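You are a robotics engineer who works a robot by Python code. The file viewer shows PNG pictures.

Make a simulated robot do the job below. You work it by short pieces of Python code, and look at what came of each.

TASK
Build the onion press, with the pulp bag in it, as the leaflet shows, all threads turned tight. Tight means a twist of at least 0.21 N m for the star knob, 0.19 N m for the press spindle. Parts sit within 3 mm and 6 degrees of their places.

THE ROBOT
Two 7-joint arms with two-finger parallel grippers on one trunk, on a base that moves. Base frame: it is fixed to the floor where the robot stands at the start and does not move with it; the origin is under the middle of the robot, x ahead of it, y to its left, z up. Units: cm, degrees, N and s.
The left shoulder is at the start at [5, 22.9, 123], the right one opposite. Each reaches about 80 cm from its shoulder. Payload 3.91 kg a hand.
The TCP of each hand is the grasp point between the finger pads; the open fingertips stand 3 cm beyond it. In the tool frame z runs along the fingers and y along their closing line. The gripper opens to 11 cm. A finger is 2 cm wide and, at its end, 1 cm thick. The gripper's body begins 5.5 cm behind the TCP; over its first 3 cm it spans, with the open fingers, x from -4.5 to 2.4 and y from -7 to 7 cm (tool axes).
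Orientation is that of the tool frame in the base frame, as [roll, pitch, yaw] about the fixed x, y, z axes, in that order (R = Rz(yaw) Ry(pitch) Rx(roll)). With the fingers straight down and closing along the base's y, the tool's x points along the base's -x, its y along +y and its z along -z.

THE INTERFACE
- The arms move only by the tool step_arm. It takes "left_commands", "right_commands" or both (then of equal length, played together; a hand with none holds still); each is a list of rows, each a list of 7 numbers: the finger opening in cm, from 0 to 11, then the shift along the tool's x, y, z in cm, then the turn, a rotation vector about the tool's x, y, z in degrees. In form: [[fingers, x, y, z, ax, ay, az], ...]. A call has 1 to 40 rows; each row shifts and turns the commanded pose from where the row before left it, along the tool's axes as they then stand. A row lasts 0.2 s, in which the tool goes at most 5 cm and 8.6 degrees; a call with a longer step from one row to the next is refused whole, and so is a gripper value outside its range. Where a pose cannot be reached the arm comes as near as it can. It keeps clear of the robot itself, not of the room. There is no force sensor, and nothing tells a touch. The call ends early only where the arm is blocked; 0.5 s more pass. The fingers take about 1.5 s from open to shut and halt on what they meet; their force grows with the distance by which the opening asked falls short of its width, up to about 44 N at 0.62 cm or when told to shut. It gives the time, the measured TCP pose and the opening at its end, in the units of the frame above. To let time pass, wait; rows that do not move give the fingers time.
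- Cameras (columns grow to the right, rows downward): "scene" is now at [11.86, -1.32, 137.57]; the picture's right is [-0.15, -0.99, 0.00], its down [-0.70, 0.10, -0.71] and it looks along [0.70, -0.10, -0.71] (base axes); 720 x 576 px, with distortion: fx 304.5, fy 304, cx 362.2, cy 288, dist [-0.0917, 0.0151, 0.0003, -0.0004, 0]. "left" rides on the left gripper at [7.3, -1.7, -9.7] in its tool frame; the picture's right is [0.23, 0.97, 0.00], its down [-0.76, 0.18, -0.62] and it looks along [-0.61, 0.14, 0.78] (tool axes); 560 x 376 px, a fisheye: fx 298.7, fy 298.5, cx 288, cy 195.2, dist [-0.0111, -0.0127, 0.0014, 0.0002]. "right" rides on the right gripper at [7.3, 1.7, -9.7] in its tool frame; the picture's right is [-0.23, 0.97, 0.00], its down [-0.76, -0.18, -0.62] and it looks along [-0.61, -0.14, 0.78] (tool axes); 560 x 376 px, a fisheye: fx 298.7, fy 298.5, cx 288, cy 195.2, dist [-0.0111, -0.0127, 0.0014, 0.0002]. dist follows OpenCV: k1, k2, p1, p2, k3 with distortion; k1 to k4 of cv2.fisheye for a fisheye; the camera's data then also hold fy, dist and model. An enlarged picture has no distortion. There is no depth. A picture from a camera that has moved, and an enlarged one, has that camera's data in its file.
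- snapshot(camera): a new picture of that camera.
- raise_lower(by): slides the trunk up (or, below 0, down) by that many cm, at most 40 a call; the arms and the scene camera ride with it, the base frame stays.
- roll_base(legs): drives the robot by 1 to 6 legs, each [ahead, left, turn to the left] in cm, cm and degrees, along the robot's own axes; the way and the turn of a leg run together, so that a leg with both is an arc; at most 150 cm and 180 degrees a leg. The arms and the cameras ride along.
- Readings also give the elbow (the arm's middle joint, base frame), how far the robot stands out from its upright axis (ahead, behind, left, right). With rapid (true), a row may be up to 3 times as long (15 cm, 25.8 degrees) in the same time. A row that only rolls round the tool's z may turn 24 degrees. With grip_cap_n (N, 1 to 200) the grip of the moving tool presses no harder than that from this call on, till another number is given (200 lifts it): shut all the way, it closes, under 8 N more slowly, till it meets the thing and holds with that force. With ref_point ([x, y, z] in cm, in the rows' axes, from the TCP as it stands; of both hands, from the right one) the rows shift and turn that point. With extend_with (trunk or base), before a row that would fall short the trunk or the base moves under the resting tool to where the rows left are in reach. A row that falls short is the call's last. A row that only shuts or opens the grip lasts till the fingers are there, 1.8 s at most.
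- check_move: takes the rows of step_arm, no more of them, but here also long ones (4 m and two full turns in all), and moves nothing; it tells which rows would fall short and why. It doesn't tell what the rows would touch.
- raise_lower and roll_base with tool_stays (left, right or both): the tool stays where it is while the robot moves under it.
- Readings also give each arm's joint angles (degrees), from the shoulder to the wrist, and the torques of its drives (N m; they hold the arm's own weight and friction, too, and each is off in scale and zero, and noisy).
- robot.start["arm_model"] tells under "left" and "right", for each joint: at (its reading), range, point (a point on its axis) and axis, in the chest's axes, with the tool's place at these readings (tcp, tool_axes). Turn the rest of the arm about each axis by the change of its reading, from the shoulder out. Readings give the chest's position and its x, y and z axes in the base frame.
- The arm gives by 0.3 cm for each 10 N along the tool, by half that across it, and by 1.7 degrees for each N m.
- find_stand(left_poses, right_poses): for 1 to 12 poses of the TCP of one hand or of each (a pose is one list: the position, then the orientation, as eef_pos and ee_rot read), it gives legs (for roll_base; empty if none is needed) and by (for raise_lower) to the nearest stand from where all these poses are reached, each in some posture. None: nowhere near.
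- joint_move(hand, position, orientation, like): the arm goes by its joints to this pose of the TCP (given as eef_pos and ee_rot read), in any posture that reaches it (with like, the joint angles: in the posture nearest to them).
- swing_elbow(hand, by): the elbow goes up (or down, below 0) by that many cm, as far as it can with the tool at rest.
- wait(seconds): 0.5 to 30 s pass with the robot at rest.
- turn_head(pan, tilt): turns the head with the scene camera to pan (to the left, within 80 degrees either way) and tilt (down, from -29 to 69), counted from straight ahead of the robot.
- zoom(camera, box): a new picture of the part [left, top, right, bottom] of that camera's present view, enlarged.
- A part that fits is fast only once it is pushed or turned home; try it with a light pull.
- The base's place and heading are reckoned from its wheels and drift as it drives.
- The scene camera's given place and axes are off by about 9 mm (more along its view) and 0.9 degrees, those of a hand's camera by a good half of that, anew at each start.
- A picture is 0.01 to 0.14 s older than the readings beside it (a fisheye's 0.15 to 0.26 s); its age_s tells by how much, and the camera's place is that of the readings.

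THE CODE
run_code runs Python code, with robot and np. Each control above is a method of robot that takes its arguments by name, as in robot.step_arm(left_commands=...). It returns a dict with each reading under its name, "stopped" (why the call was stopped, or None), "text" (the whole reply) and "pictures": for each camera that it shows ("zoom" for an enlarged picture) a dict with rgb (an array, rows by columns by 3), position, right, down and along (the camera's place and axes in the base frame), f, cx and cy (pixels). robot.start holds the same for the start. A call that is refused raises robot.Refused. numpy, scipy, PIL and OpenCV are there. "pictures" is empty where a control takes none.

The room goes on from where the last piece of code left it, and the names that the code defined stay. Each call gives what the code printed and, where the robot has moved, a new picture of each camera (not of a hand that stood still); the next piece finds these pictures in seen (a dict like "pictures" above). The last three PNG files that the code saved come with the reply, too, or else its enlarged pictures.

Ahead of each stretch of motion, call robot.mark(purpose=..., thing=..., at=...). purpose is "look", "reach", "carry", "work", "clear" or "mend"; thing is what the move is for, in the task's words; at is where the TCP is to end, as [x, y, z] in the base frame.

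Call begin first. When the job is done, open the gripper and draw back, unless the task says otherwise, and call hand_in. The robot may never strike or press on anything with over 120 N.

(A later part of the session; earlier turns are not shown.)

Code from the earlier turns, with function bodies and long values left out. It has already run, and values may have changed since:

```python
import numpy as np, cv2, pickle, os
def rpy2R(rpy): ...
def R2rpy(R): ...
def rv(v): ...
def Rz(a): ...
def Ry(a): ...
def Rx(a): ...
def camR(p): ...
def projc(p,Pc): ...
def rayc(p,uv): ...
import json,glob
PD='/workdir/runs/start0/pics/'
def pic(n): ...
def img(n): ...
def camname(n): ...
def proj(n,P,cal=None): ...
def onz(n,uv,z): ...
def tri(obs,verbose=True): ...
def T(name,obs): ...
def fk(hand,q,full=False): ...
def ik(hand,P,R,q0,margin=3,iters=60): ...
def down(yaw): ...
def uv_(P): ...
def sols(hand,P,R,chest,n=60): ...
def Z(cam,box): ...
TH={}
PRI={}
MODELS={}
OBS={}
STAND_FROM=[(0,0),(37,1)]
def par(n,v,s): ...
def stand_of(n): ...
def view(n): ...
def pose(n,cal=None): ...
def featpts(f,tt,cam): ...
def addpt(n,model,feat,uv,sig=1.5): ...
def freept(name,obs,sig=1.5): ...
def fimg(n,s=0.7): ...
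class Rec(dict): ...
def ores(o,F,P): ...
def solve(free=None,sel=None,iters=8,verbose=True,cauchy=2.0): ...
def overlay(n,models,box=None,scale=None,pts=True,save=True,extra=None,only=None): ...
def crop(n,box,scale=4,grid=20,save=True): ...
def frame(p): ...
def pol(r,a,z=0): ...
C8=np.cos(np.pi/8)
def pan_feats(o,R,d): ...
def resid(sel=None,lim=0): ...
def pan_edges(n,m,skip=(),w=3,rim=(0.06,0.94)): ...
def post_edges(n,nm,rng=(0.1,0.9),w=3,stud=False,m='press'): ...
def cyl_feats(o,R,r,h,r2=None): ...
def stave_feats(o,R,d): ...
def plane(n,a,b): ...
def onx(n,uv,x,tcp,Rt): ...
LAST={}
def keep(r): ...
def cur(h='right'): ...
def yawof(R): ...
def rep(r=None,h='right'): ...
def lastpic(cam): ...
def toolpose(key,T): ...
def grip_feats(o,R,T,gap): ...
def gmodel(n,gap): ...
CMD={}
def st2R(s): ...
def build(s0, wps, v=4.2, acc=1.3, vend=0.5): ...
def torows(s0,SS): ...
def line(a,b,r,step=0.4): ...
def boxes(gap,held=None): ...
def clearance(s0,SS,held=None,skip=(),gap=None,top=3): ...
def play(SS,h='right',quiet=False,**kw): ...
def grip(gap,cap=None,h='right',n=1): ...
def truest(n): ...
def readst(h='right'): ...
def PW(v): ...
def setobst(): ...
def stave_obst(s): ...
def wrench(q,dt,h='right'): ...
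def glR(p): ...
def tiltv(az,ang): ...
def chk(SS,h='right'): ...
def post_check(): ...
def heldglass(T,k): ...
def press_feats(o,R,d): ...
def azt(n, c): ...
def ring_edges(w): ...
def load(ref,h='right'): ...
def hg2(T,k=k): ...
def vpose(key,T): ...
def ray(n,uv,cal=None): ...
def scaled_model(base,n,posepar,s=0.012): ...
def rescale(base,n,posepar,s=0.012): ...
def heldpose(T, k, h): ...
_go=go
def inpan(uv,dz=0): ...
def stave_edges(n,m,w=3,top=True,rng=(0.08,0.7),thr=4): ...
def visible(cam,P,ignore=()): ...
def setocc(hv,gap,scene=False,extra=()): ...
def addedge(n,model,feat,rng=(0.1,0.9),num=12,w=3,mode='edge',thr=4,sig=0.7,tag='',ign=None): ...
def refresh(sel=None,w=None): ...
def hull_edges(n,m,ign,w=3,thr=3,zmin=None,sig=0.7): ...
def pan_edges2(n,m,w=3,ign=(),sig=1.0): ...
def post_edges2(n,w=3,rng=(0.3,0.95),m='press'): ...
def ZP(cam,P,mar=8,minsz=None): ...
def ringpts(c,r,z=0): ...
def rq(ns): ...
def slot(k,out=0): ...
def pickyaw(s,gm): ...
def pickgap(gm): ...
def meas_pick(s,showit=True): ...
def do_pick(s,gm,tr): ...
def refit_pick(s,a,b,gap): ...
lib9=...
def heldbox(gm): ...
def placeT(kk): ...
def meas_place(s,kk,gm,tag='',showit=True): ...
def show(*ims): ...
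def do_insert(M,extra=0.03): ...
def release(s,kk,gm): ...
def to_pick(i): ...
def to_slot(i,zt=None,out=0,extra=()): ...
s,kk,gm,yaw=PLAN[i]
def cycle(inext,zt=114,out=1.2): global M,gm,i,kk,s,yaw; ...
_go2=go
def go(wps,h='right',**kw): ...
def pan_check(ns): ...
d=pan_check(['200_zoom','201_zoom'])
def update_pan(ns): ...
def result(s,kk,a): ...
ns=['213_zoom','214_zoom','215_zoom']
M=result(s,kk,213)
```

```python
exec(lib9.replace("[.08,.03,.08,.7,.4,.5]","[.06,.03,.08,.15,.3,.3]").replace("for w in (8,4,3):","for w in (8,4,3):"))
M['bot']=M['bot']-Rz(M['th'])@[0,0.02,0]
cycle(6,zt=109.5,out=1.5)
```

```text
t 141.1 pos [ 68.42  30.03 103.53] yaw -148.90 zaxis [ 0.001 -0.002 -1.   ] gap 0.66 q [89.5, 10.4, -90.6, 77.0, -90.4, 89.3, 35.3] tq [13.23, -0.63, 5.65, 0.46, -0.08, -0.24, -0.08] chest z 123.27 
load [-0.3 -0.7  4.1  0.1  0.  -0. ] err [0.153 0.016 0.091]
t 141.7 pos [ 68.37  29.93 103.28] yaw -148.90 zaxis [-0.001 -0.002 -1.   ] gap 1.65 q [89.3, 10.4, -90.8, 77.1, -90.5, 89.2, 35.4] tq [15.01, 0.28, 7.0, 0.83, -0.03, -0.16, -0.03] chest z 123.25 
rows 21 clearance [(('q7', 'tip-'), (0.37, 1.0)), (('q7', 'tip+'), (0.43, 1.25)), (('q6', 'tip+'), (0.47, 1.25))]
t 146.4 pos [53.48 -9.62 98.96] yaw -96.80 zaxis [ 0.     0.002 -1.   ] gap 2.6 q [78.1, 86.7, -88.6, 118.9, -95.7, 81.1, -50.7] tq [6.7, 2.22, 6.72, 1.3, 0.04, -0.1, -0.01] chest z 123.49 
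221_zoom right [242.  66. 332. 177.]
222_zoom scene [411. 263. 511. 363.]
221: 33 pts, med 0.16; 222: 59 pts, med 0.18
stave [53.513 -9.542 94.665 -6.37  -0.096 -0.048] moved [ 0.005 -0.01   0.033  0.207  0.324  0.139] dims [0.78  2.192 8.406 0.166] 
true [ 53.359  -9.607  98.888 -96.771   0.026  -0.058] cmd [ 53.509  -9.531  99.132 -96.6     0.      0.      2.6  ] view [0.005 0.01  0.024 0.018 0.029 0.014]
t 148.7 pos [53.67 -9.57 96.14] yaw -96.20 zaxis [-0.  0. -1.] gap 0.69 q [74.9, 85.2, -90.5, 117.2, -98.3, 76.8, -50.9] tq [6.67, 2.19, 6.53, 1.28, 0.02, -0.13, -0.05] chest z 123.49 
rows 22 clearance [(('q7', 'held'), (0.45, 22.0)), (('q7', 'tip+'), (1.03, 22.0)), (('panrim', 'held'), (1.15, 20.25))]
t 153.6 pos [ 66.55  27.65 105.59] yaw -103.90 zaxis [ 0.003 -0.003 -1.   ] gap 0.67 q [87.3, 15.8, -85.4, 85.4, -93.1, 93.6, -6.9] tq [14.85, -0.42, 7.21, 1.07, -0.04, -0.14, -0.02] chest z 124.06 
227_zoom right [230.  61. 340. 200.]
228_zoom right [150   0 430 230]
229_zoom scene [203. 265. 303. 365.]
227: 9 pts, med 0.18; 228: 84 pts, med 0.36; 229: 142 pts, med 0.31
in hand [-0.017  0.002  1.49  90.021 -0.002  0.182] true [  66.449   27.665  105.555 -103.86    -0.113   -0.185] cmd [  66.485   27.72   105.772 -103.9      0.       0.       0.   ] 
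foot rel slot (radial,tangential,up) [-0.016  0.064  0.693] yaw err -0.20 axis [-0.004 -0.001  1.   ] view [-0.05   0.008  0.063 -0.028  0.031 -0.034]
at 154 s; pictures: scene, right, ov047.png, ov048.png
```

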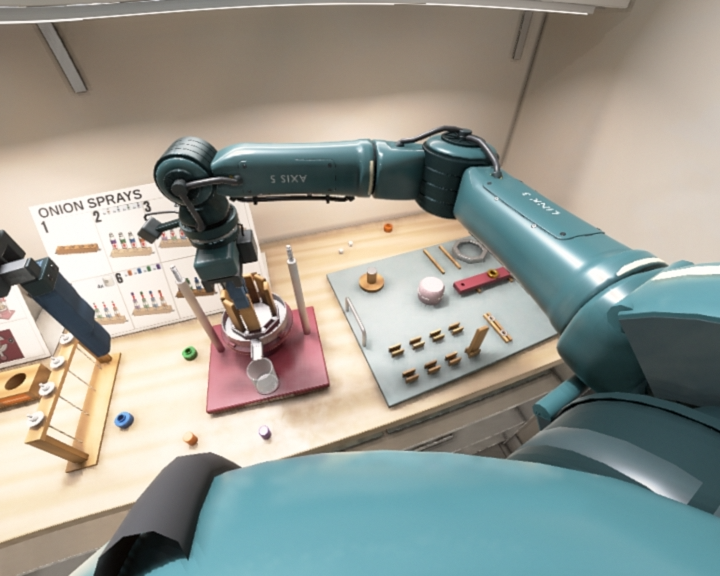

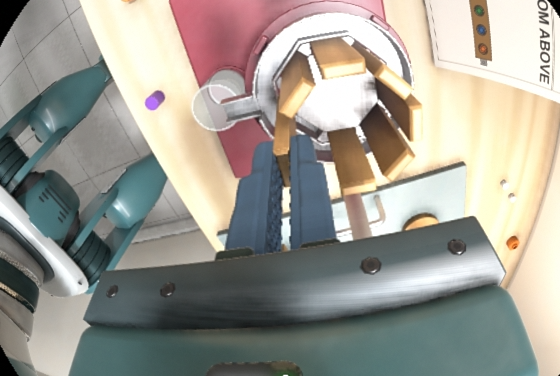

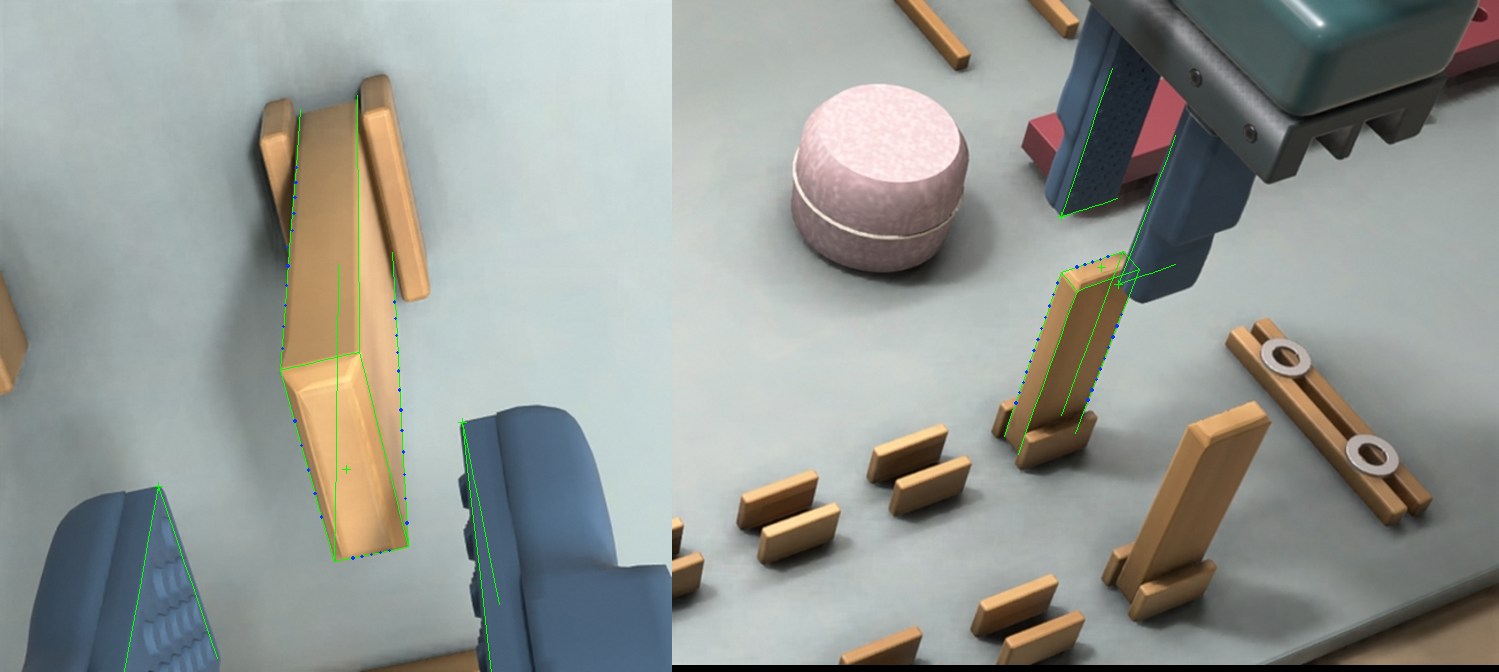

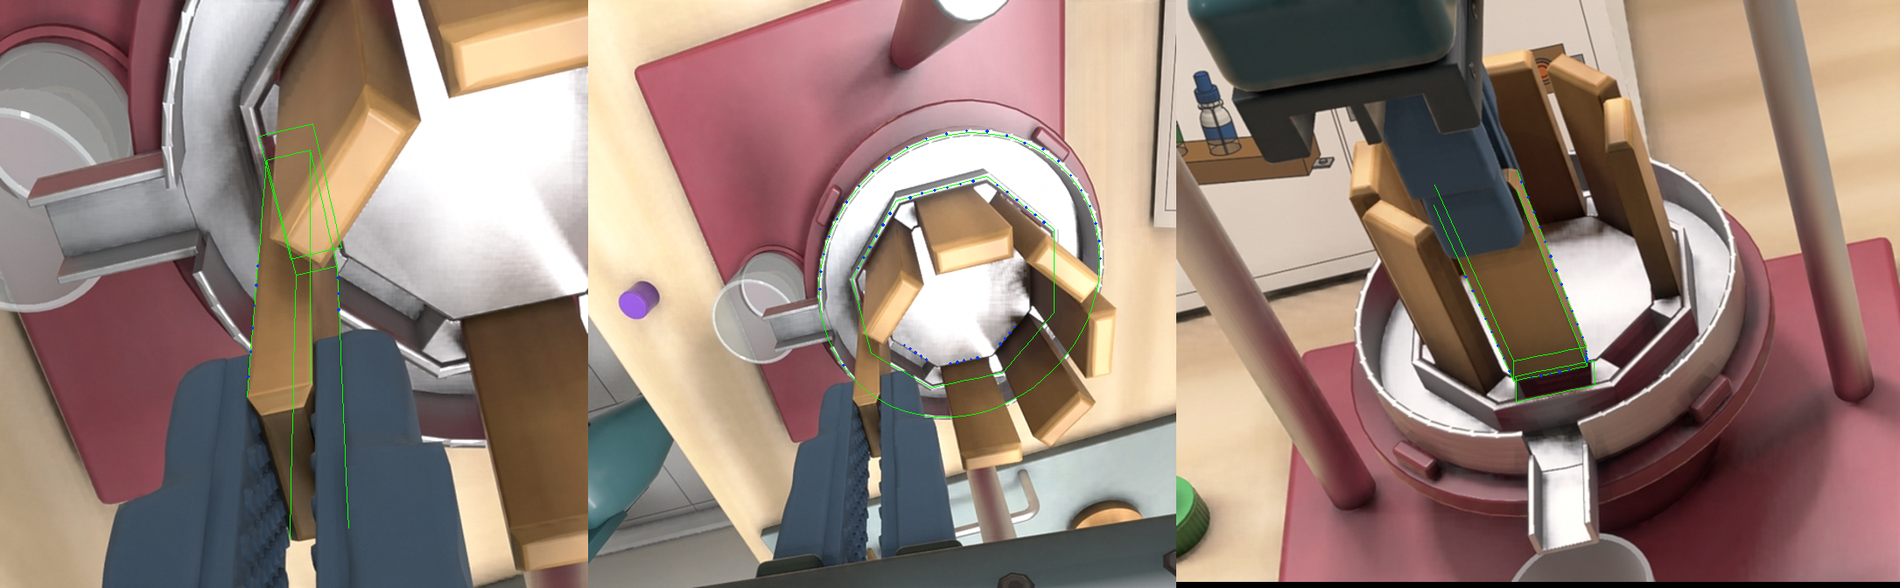

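```python
cycle(7,zt=109.5,out=1.5)
```

```text
t 154.9 pos [ 66.61  27.68 103.48] yaw -103.90 zaxis [ 0.005 -0.003 -1.   ] gap 0.67 q [85.5, 15.8, -86.6, 85.4, -94.7, 91.8, -6.9] tq [14.44, -0.74, 7.02, 0.96, 0.03, -0.13, -0.05] chest z 124.06 
load [-1.  -1.2  0.7  0.2 -0.3 -0. ] err [ 0.126 -0.106 -0.269]
t 155.5 pos [ 66.6   27.69 103.48] yaw -103.90 zaxis [ 0.005 -0.003 -1.   ] gap 1.65 q [85.5, 15.8, -86.6, 85.4, -94.7, 91.7, -6.9] tq [14.24, -0.47, 7.01, 0.85, 0.01, -0.1, -0.07] chest z 124.06 
rows 21 clearance [(('q0', 'tip+'), (0.38, 0.0)), (('q0', 'tip-'), (0.41, 0.0)), (('q7', 'tip+'), (0.54, 0.0))]
t 160.3 pos [47.6  -8.88 99.02] yaw -96.60 zaxis [ 0.002 -0.    -1.   ] gap 2.55 q [72.4, 96.6, -84.7, 130.7, -96.5, 79.4, -48.8] tq [4.29, 2.96, 5.96, 1.45, 0.02, -0.09, -0.02] chest z 123.12 
235_zoom right [241.  67. 331. 178.]
236_zoom scene [429. 288. 529. 388.]
235: 34 pts, med 0.19; 236: 27 pts, med 0.12
stave [47.536 -8.854 94.689 -6.434 -0.117 -0.076] moved [-0.009 -0.004  0.005  0.039  0.126 -0.086] dims [0.78  2.191 8.406 0.166] 
true [ 47.469  -8.911  99.054 -96.628   0.026  -0.035] cmd [ 47.545  -8.85   99.184 -96.6     0.      0.      2.6  ] view [ 0.071 -0.008 -0.022  0.022  0.008  0.01 ]
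t 162.5 pos [47.6  -8.89 96.08] yaw -96.60 zaxis [ 0.002 -0.    -1.   ] gap 0.66 q [68.9, 94.9, -87.6, 129.3, -100.7, 74.5, -47.7] tq [4.11, 3.29, 5.72, 1.5, -0.01, -0.15, -0.04] chest z 123.12 
rows 22 clearance [(('q2', 'held'), (0.41, 22.0)), (('q0', 'held'), (0.45, 22.0)), (('q2', 'tip+'), (1.01, 22.0))]
t 167.5 pos [ 67.01  24.82 105.55] yaw -59.00 zaxis [-0.002  0.001 -1.   ] gap 0.69 q [87.0, 20.0, -83.0, 87.2, -92.8, 95.9, -54.1] tq [15.07, -0.24, 7.43, 1.01, 0.11, -0.04, -0.01] chest z 123.03 
241_zoom right [230.  61. 340. 200.]
242_zoom right [150   0 430 230]
243_zoom scene [204. 264. 304. 364.]
241: 10 pts, med 0.22; 242: 70 pts, med 0.31; 243: 127 pts, med 0.27
in hand [-0.012  0.     1.454 90.062  0.159 -0.481] true [ 66.883  24.883 105.648 -59.071   0.057   0.193] cmd [ 66.911  24.982 105.772 -58.9     0.      0.      0.   ] 
foot rel slot (radial,tangential,up) [0.076 0.127 0.821] yaw err -0.37 axis [-0.003  0.005  1.   ] view [-0.078  0.091  0.082  0.025  0.02  -0.012]
at 168 s; pictures: scene, right, ov049.png, ov050.png
```

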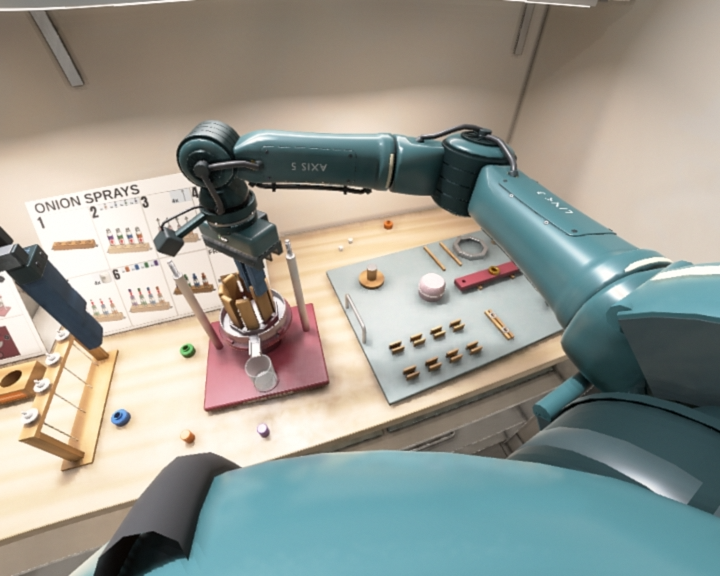

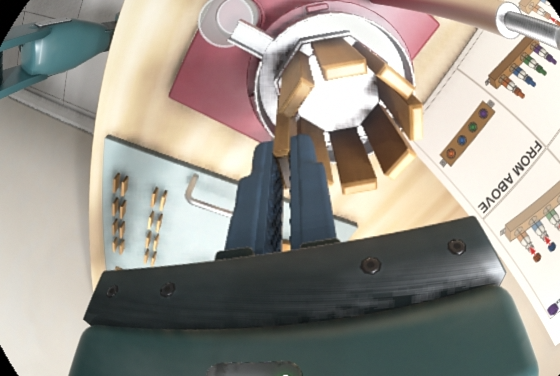

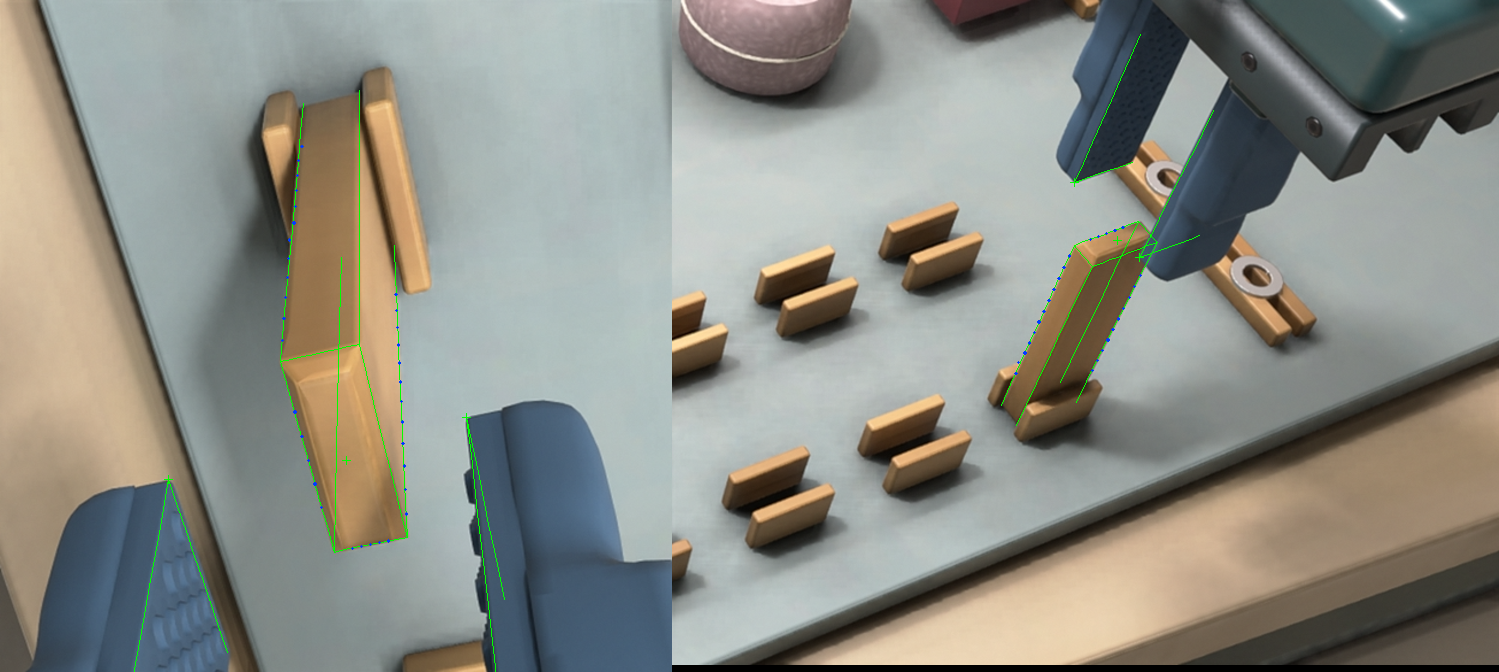

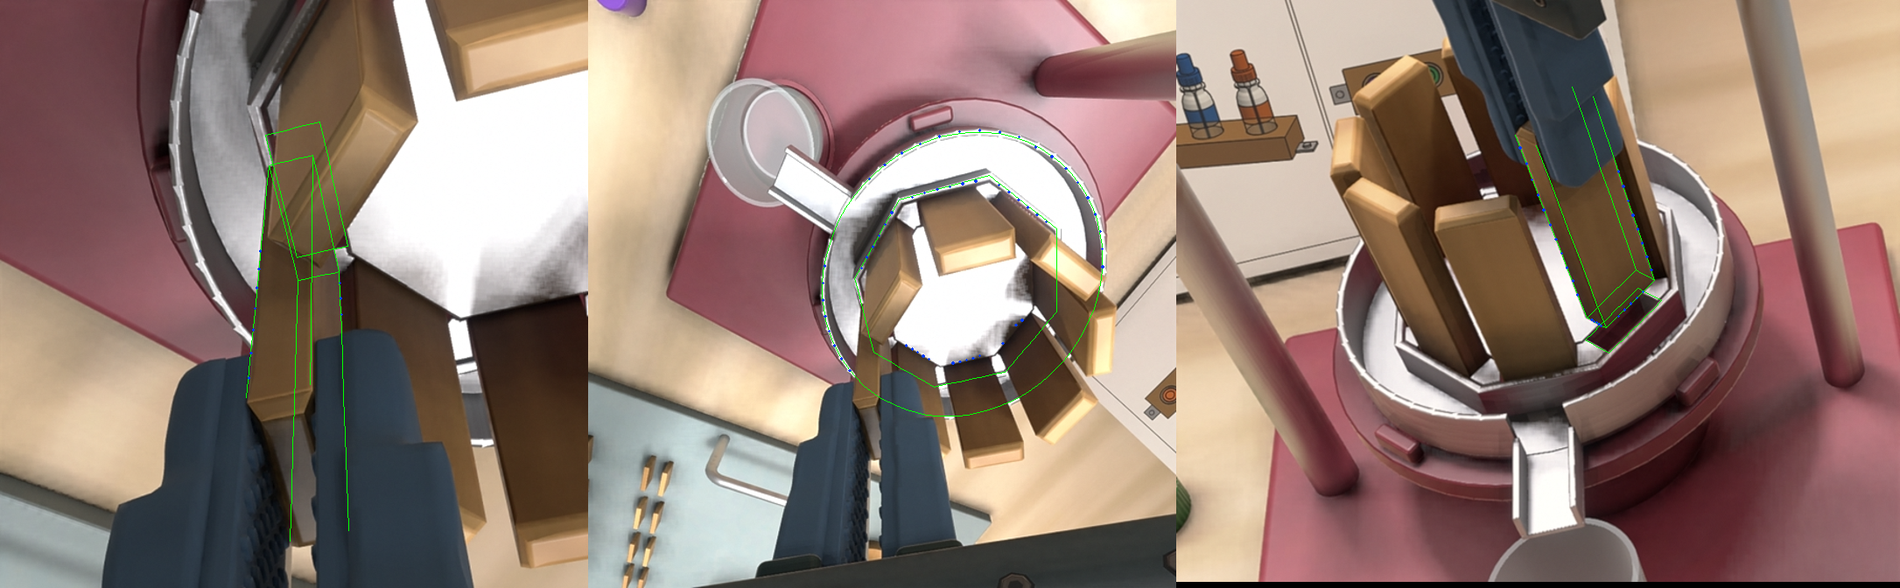

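```python
w,e=do_insert(M)
assert abs(w[2])<8 and abs(e[2])<0.35
release(s,kk,gm)
r=go([dict(d=[0,0,2.3],b=0.5,v=1.2),dict(d=[0,0,3.2],v=2.2)],minc=0.2)
c0=TH['pan1'][:3]
a=ZP('right',np.vstack([ringpts(c0,6),ringpts(c0,4.5,7.1)]),mar=4); b=ZP('scene',np.vstack([ringpts(c0,6),ringpts(c0,4.5,7.1)]),mar=4); hv=view(a); PRI[hv][1][:]=[.08]*6
Q=['q%d'%k for k in range(8)]
for k in range(8):
    P,th=slot(k); par('q%d'%k,[P[0],P[1],P[2]-1.3+8.406,th,0,0],[.12,.12,.1,2,.5,.5])
def top_edges(n,m,w,ign):
    return sum(addedge(n,m,f,(0.2,0.8),5,w,'edge',2.0,1.2,ign=ign) for f in('uxp','uxm'))
for w in (7,4,3):
    setocc(hv,1.7); pan_edges2(a,'pan1',3)
    for q in Q: hull_edges(a,q,(q,),w,zmin=95.1)
    setocc(hv,1.7,True); pan_edges2(b,'pan1',3); post_edges2(b,3)
    for q in Q: hull_edges(b,q,(q,),min(w,4),zmin=95.1)
    solve(free=lambda k:k in Q+[hv,view(b)],sel=lambda q:q[0] in(a,b),verbose=False,iters=5)
for k in range(8):
    P,th=slot(k); t=TH['q%d'%k]; print(k,((t[:3]-P)@Rz(th)).round(2),(t[3]-th).round(1),t[4:].round(1))
show(overlay(a,Q,save=False,scale=1.6,only=lambda q:q[0] in 'vt'),overlay(b,Q,save=False,scale=1.35,only=lambda q:q[0] in 'vt'))
```

```text
t 168.9 pos [ 66.96  25.05 103.56] yaw -58.50 zaxis [ 0.004 -0.004 -1.   ] gap 0.69 q [85.3, 19.8, -84.4, 87.5, -94.9, 93.9, -54.2] tq [13.99, 0.05, 7.04, 0.91, -0.06, -0.21, -0.06] chest z 123.03 
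load [-0.   0.7  2.6 -0.4  0.2 -0. ] err [ 0.05  -0.08  -0.061]
t 169.4 pos [ 66.97  25.03 103.54] yaw -58.50 zaxis [ 0.001 -0.002 -1.   ] gap 1.67 q [85.2, 19.8, -84.4, 87.3, -94.7, 93.9, -54.4] tq [14.87, -0.07, 6.8, 1.35, -0.08, -0.19, -0.02] chest z 123.03 
rows 5 clearance [(('q1', 'tip-'), (0.32, 0.0)), (('q1', 'tip+'), (0.47, 0.0)), (('q0', 'tip+'), (0.52, 1.0))]
t 171.1 pos [ 66.97  25.16 108.87] yaw -58.70 zaxis [ 0.001 -0.002 -1.   ] gap 1.67 q [90.2, 19.3, -81.2, 86.6, -90.4, 99.0, -54.3] tq [14.16, -0.47, 6.83, 0.59, 0.0, -0.16, -0.07] chest z 123.03 
249_zoom right [255.   9. 413. 177.]
250_zoom scene [200. 253. 300. 353.]
0 [-0.02  0.    7.18] -0.7 [0.1 0. ]
1 [-0.05 -0.05  7.16] 0.2 [-0.4 -0.1]
2 [ 0.02 -0.01  7.06] -0.4 [0.1 0.1]
3 [ 0.07 -0.05  7.14] -0.7 [ 0.4 -0.5]
4 [ 0.09 -0.01  7.1 ] -0.2 [-0.   0.4]
5 [-0.05  0.05  7.23] -3.0 [-0.3  1. ]
6 [ 0.02 -0.09  7.11] -0.6 [-0.1 -0.3]
7 [-0.04 -0.09  7.18] 1.5 [-0.2 -0.7]
at 171 s; pictures: scene, right, ov051.png
```

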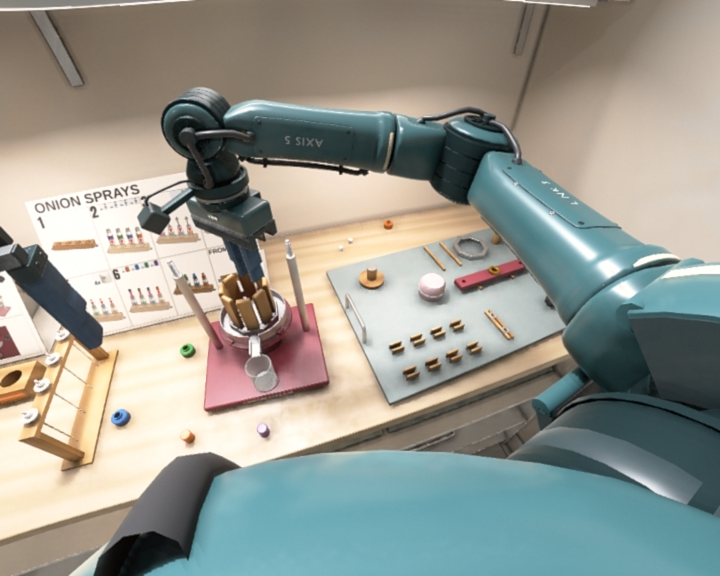

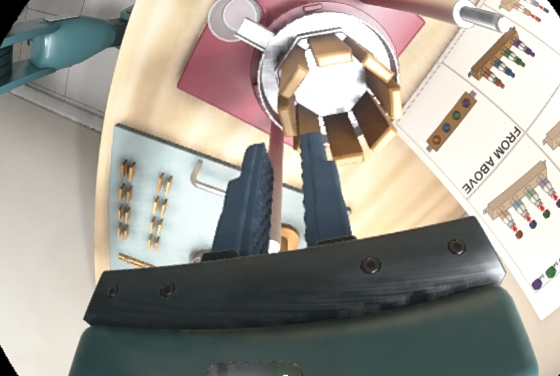

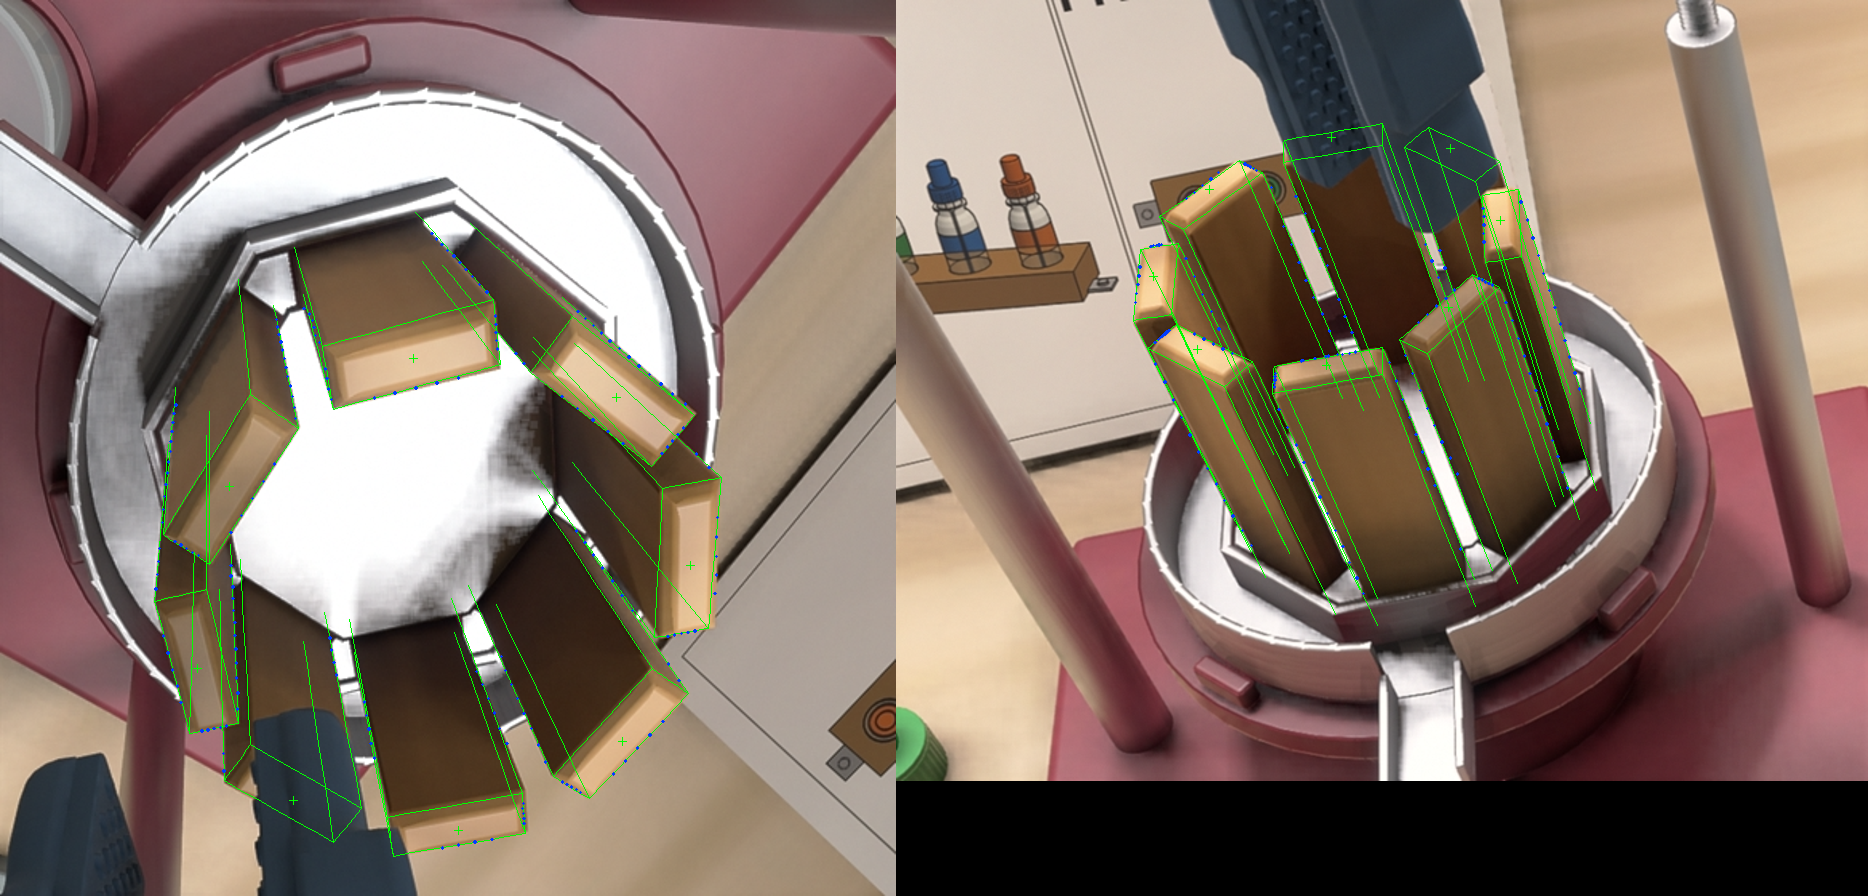

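```python
hz=Z('scene',[440,222,502,272]); 
show(crop(hz,(120,130,620,470),1.9,40,False),crop(55,(290,400,410,510),6,20,False))
show(crop(57,(490,250,700,410),4.5,20,False),crop('064_right',(25,150,140,270),7,20,False))
```

```text
252_zoom scene [440 222 502 272]
at 171 s; pictures: ov052.png, ov053.png
```

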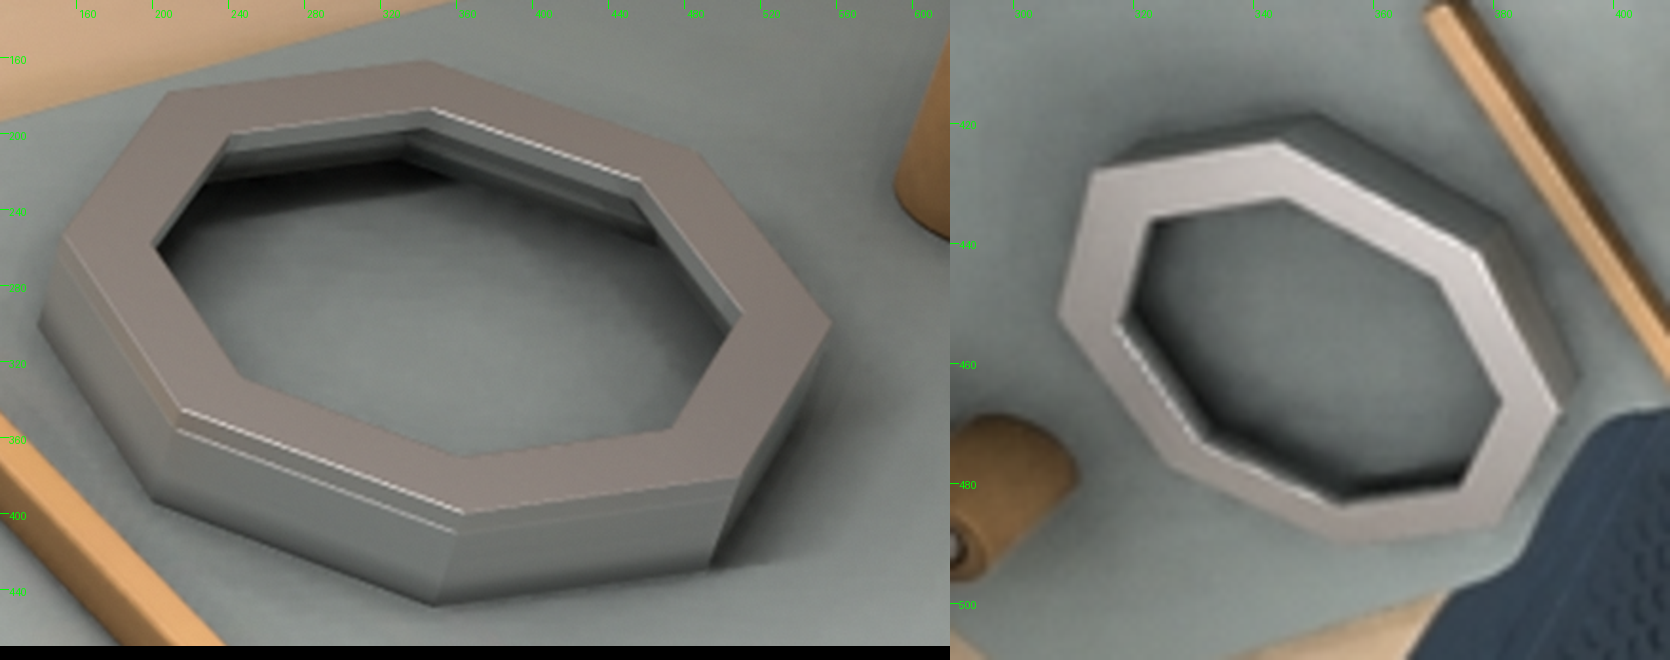

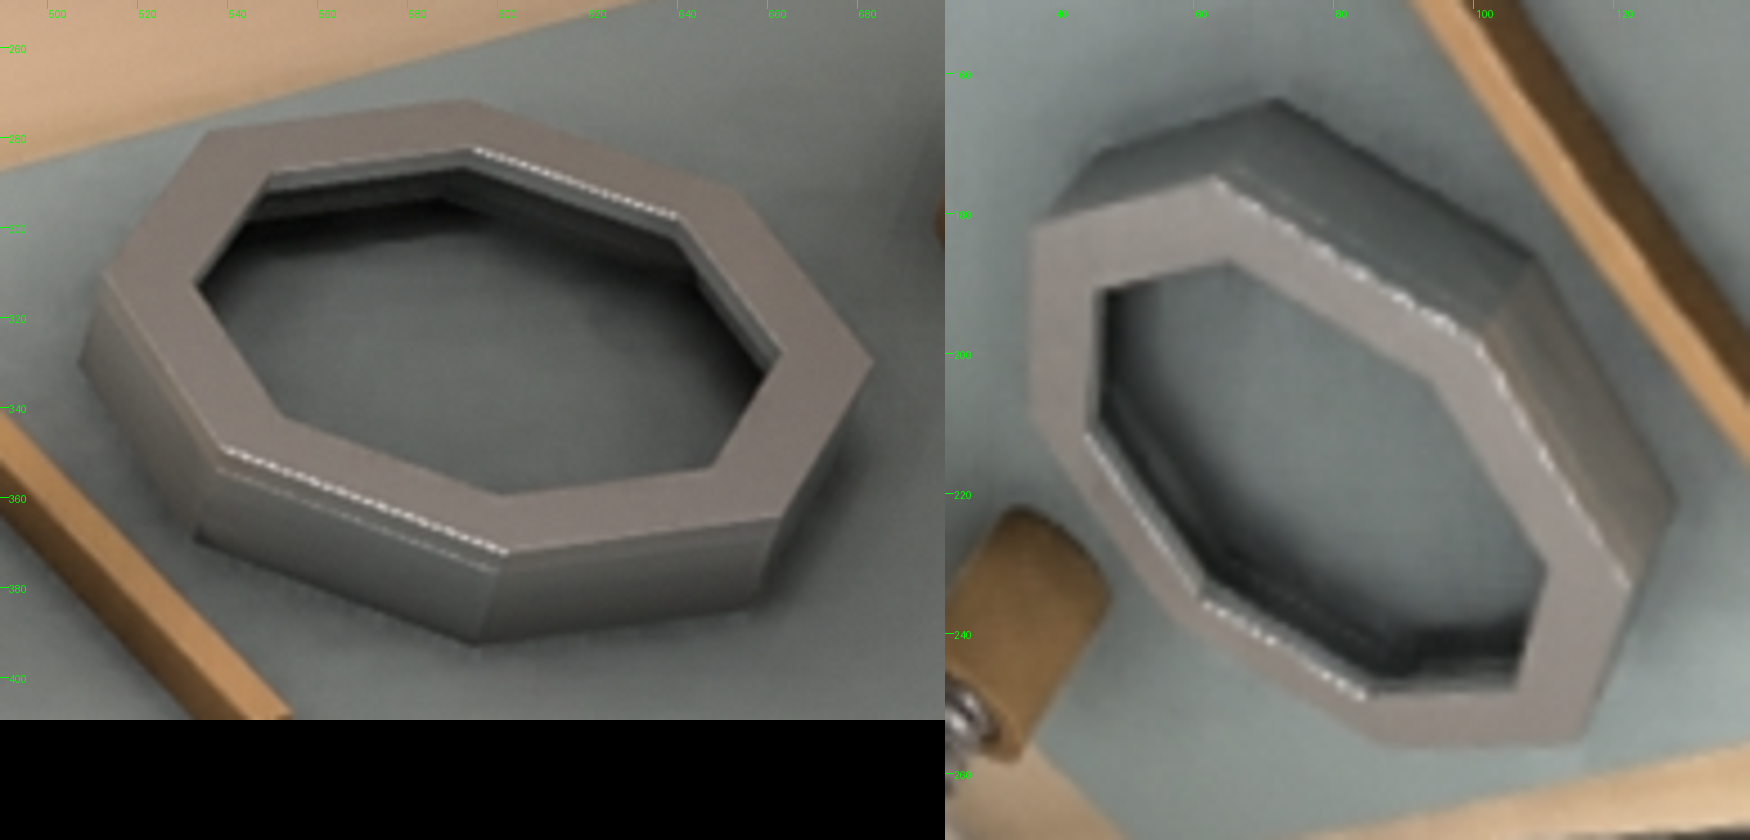

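```python
def hoop_feats(o,R,d):   # origin: top middle; d: outer, lip apothem, height
    F={}; W=lambda v:o+R@np.array(v,float)
    for k in range(8):
        a0,a1=45*k-22.5,45*k+22.5
        F['oc%d'%k]=('pt',W(pol(d[0]/C8,a1))); F['ic%d'%k]=('pt',W(pol(d[1]/C8,a1))); F['bc%d'%k]=('pt',W(pol(d[0]/C8,a1,-d[2])))
        F['oe%d'%k]=('seg',W(pol(d[0]/C8,a0)),W(pol(d[0]/C8,a1))); F['ie%d'%k]=('seg',W(pol(d[1]/C8,a0)),W(pol(d[1]/C8,a1))); F['be%d'%k]=('seg',W(pol(d[0]/C8,a0,-d[2])),W(pol(d[0]/C8,a1,-d[2])))
    return F
def cr(pts,off,sc,x0=0): return (np.array(pts,float)-[x0,0])/sc+np.array(off)-0.5
O=cr([(832,322),(697,152),(427,61),(168,93),(63,238),(180,408),(464,513),(740,474)],(120,130),1.9)
I_=cr([(745,313),(641,180),(427,109),(228,135),(154,245),(242,376),(462,456),(671,427)],(120,130),1.9)
Bm=cr([(38,325),(153,502),(435,605),(709,568)],(120,130),1.9)
P=onz(hz,O,87.8); c=P.mean(0); ang=np.degrees(np.arctan2(*(P[0]-c)[[1,0]])); print(c,np.linalg.norm(P-c,axis=1)*C8,ang)
par('hoop0',[*c,ang-22.5],[1,1,1,5]); par('hoop_d',[4.4,3.4,1.5],1); MODELS['hoop0']=lambda T:hoop_feats(*frame(T['hoop0']),T['hoop_d'])
for k in range(8): addpt(hz,'hoop0','oc%d'%k,O[k],1); addpt(hz,'hoop0','ic%d'%k,I_[k],1)
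for k in range(4): addpt(hz,'hoop0','bc%d'%(k+4),Bm[k],1.5)
def autopts(n,m,pre,pts,sig):
    F=MODELS[m](TH); ks=[k for k in F if k[:len(pre)]==pre]; U=np.vstack([proj(n,F[k][1]) for k in ks]); sh=np.mean(pts,0)-U.mean(0) if len(pts)==len(ks) else 0
    for p in pts: addpt(n,m,ks[int(np.argmin(np.linalg.norm(U+sh-p,axis=1)))],p,sig)
autopts(55,'hoop0','oc',cr([(1093,171),(1281,142),(1479,251),(1561,410),(1496,523),(1336,542),(1170,465),(1057,315)],(290,400),6,950),0.7)
autopts('064_right','hoop0','oc',cr([(1032,225),(1215,178),(1483,347),(1632,585),(1580,742),(1378,742),(1170,607),(1031,420)],(25,150),7,945),0.6)
addedge(hz,'press','postRa')
addpt(hz,'p_holeL','p',proj(hz,TH['p_holeL'])[0]) if False else None
solve(free=['hoop0','hoop_d'],sel=lambda k:k[1]=='hoop0'); resid(lambda k:k[1]=='hoop0',1.2)
print('bag',tri([(43,(542,170)),(57,(410,486)),(55,(446,266)),(19,(516,317))]))
print('spindle top',tri([(47,(364,127)),(21,(168,365)),(55,(247,519))]),'knob2',tri([(47,(606,395)),(55,(16,262))]),'knob1',tri([(47,(559,441)),(55,(10,181)),(3,(416,366))]))
for k in TH:
    if k[:2]=='p_': print(k,TH[k])
Z('scene',[480,200,540,255]); Z('scene',[530,270,590,320]); Z('scene',[445,245,540,300])
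```

```text
[ 72.067 -30.49   87.8  ] [4.361 4.378 4.358 4.354 4.363 4.357 4.358 4.329] -129.45522107994648
n 72 median |res| px 0.48
  hoop0 [  72.128  -30.574   87.731 -152.332] +- [0.02 0.03 0.03 0.09]
  hoop_d [4.363 3.362 1.473] +- [0.01 0.01 0.02]
('252_zoom', 'hoop0', 'oc4') [ 0.3 -2.6]
('252_zoom', 'hoop0', 'ic4') [-1.9 -0.9]
('064_right', 'hoop0', 'oc2') [1.4 1.3]
('064_right', 'hoop0', 'oc1') [0.5 2.3]
[ 63.96  -10.577  90.64 ] miss [0.17, 0.25, 0.21, 0.22]
bag [ 63.96  -10.577  90.64 ]
[ 70.996 -39.207  95.011] miss [0.1, 0.03, 0.09]
[ 48.977 -39.476  88.026] miss [0.19, 0.19]
[ 47.808 -33.539  88.136] miss [0.12, 0.04, 0.1]
spindle top [ 70.996 -39.207  95.011] knob2 [ 48.977 -39.476  88.026] knob1 [ 47.808 -33.539  88.136]
p_washN [ 47.533 -17.843  87.169]
p_washF [ 51.781 -18.389  87.129]
p_holeL [ 62.071 -18.714  88.391]
p_holeR [ 60.144 -36.28   88.331]
p_nut [ 61.075 -27.48   88.975]
p_foll [74.264 -0.855 90.834]
p_purple [52.26  32.356 87.189]
p_green [74.76  41.722 87.129]
p_knob1 [ 47.73  -33.407  88.272]
253_zoom scene [480 200 540 255]
254_zoom scene [530 270 590 320]
255_zoom scene [445 245 540 300]
at 171 s; pictures: 253_zoom.png, 254_zoom.png, 255_zoom.png
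```

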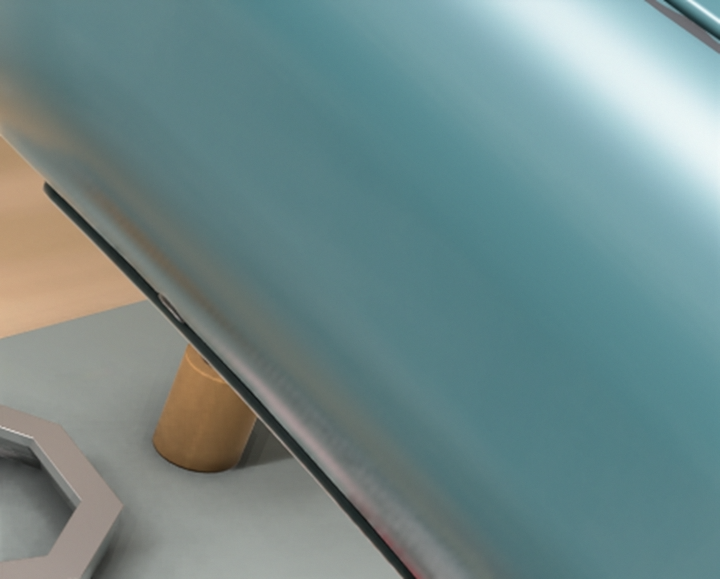

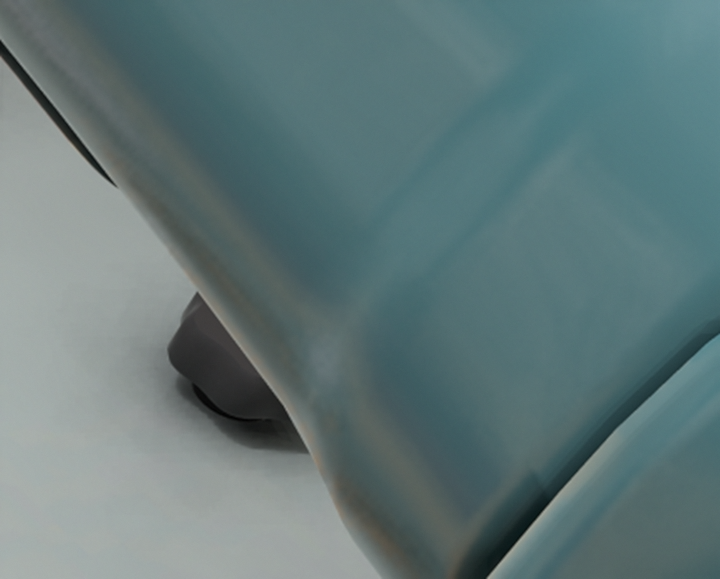

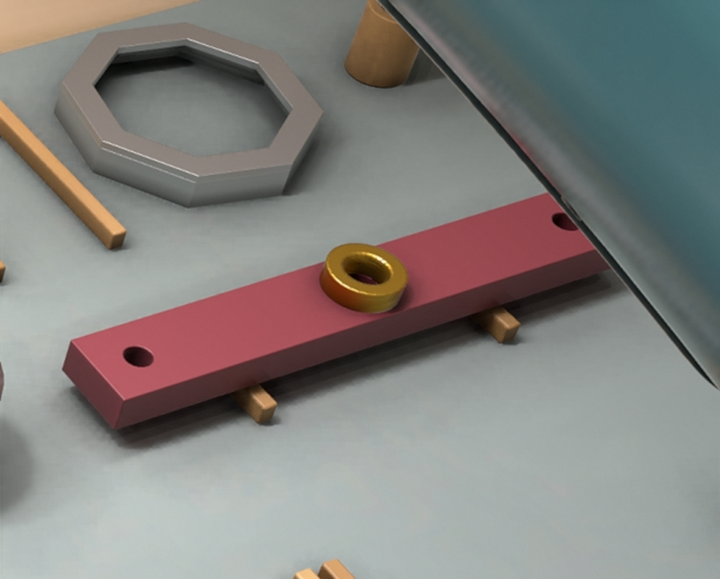

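```python
OBS.pop((hz,'press','postRa'),None)
tr_before=truest(249); cmd_before=CMD['right'].copy(); rd_before=readst(); print(tr_before,cmd_before,rd_before,LAST['chest position'])
robot.mark(purpose='reach',thing='hoop',at=[72.1,-30.6,89.5])
r=keep(robot.roll_base(legs=[[-4.0,-10.5,18.5]])); print(r['text'])
r=keep(robot.turn_head(pan=-42,tilt=45))
nxt=int(os.path.basename(sorted(glob.glob(PD+'*.json'))[-1])[:3])+1; STAND_FROM.append((nxt,2)); par('stand2',np.zeros(3),[1,1,1]); print(nxt)
```

```text
[ 66.928  25.075 109.055 -58.529  -0.061   0.029] [ 66.91   25.13  109.121 -58.531   0.      0.      1.7  ] [ 66.97   25.16  108.87  -58.7    -0.085  -0.052] [18.81, 29.88, 123.03]
time: 172.8
left_eef_pos: [42.15, 43.38, 121.73]
left_ee_rot: [-179.9, 0.1, -161.7]
left_finger_gap: 10.98
left_joint angles: [107.9, 43.6, -72.7, 121.6, -62.2, 107.2, -95.7]
left_joint torques: [10.08, -0.69, 4.09, -2.51, 0.1, -0.03, -0.03]
left_elbow: [29.22, 68.56, 130.99]
right_eef_pos: [63.74, 29.74, 108.93]
right_ee_rot: [-179.9, 0.1, 139.8]
right_finger_gap: 1.67
right_joint angles: [90.2, 19.3, -81.2, 86.6, -90.4, 99.0, -54.3]
right_joint torques: [14.18, 0.41, 6.98, 0.62, 0.02, -0.13, -0.05]
right_elbow: [59.52, 0.35, 123.52]
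trunk travel left (down, up): [-45.0, 5.3]
robot x, y, heading: [16.25, 19.12, 18.1]
stands out: [54.3, 29.5, 49.5, 37.6]
chest position: [16.53, 19.2, 122.98]
chest axes: [[0.9498, 0.313, -0.0002], [-0.313, 0.9498, -0.0003], [0.0001, 0.0004, 1.0]]
head pan, tilt: [-28.0, 45.9]
256
at 174 s; pictures: scene, right, left
```

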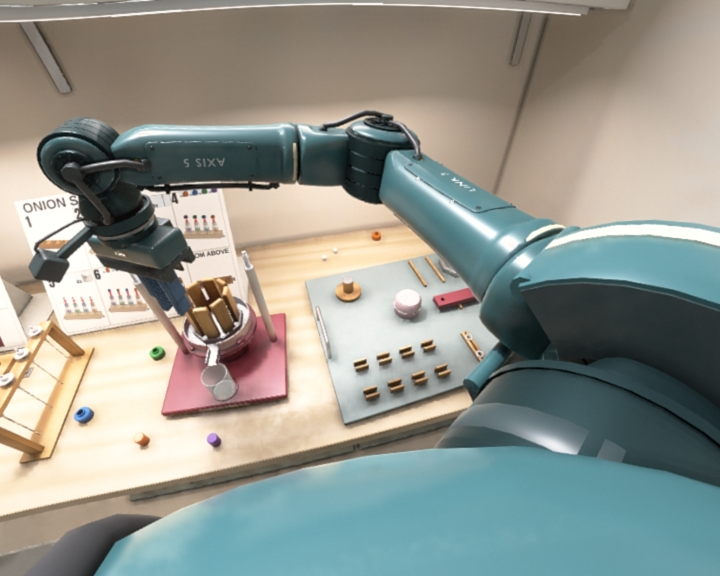

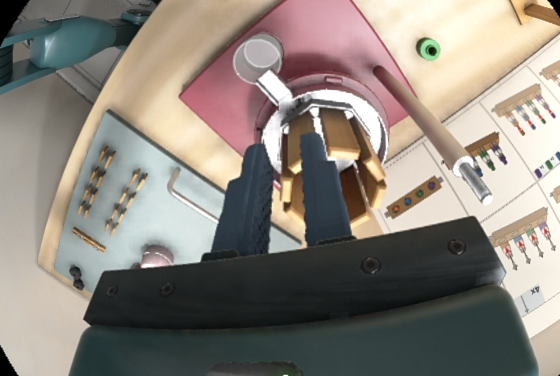

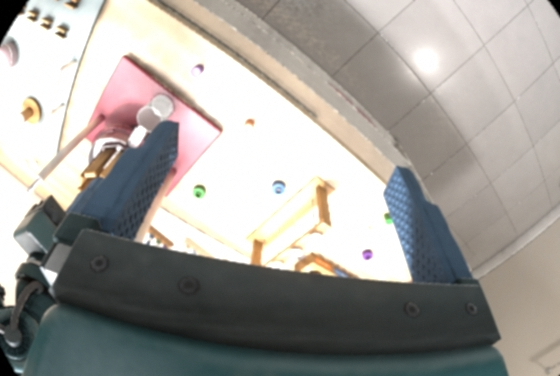

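```python
a=Z('right',[225,30,500,240]); b=Z('scene',[150,240,300,420]); c=Z('scene',[320,250,490,410]); d=Z('left',[20,45,230,250]); e=Z('scene',[180,0,640,90])
print(lastpic('scene'),stand_of(a))
show(overlay(a,['pan1','press'],save=False,scale=1.2,only=lambda q:q[:3] in('rim','pos','top','tab')),overlay(b,['pan1','press'],save=False,scale=1.2,only=lambda q:q[:3] in('rim','pos','top','tab')))
show(overlay(c,['p_foll','p_holeL','p_washN','p_washF'],save=False,scale=1.2),overlay(d,['pan1','press'],save=False,scale=1.2,only=lambda q:q[:3] in('rim','pos','top','tab')))
```

```text
259_zoom right [225  30 500 240]
260_zoom scene [150 240 300 420]
261_zoom scene [320 250 490 410]
262_zoom left [ 20  45 230 250]
263_zoom scene [180   0 640  90]
258_scene 2
at 174 s; pictures: ov054.png, ov055.png
```

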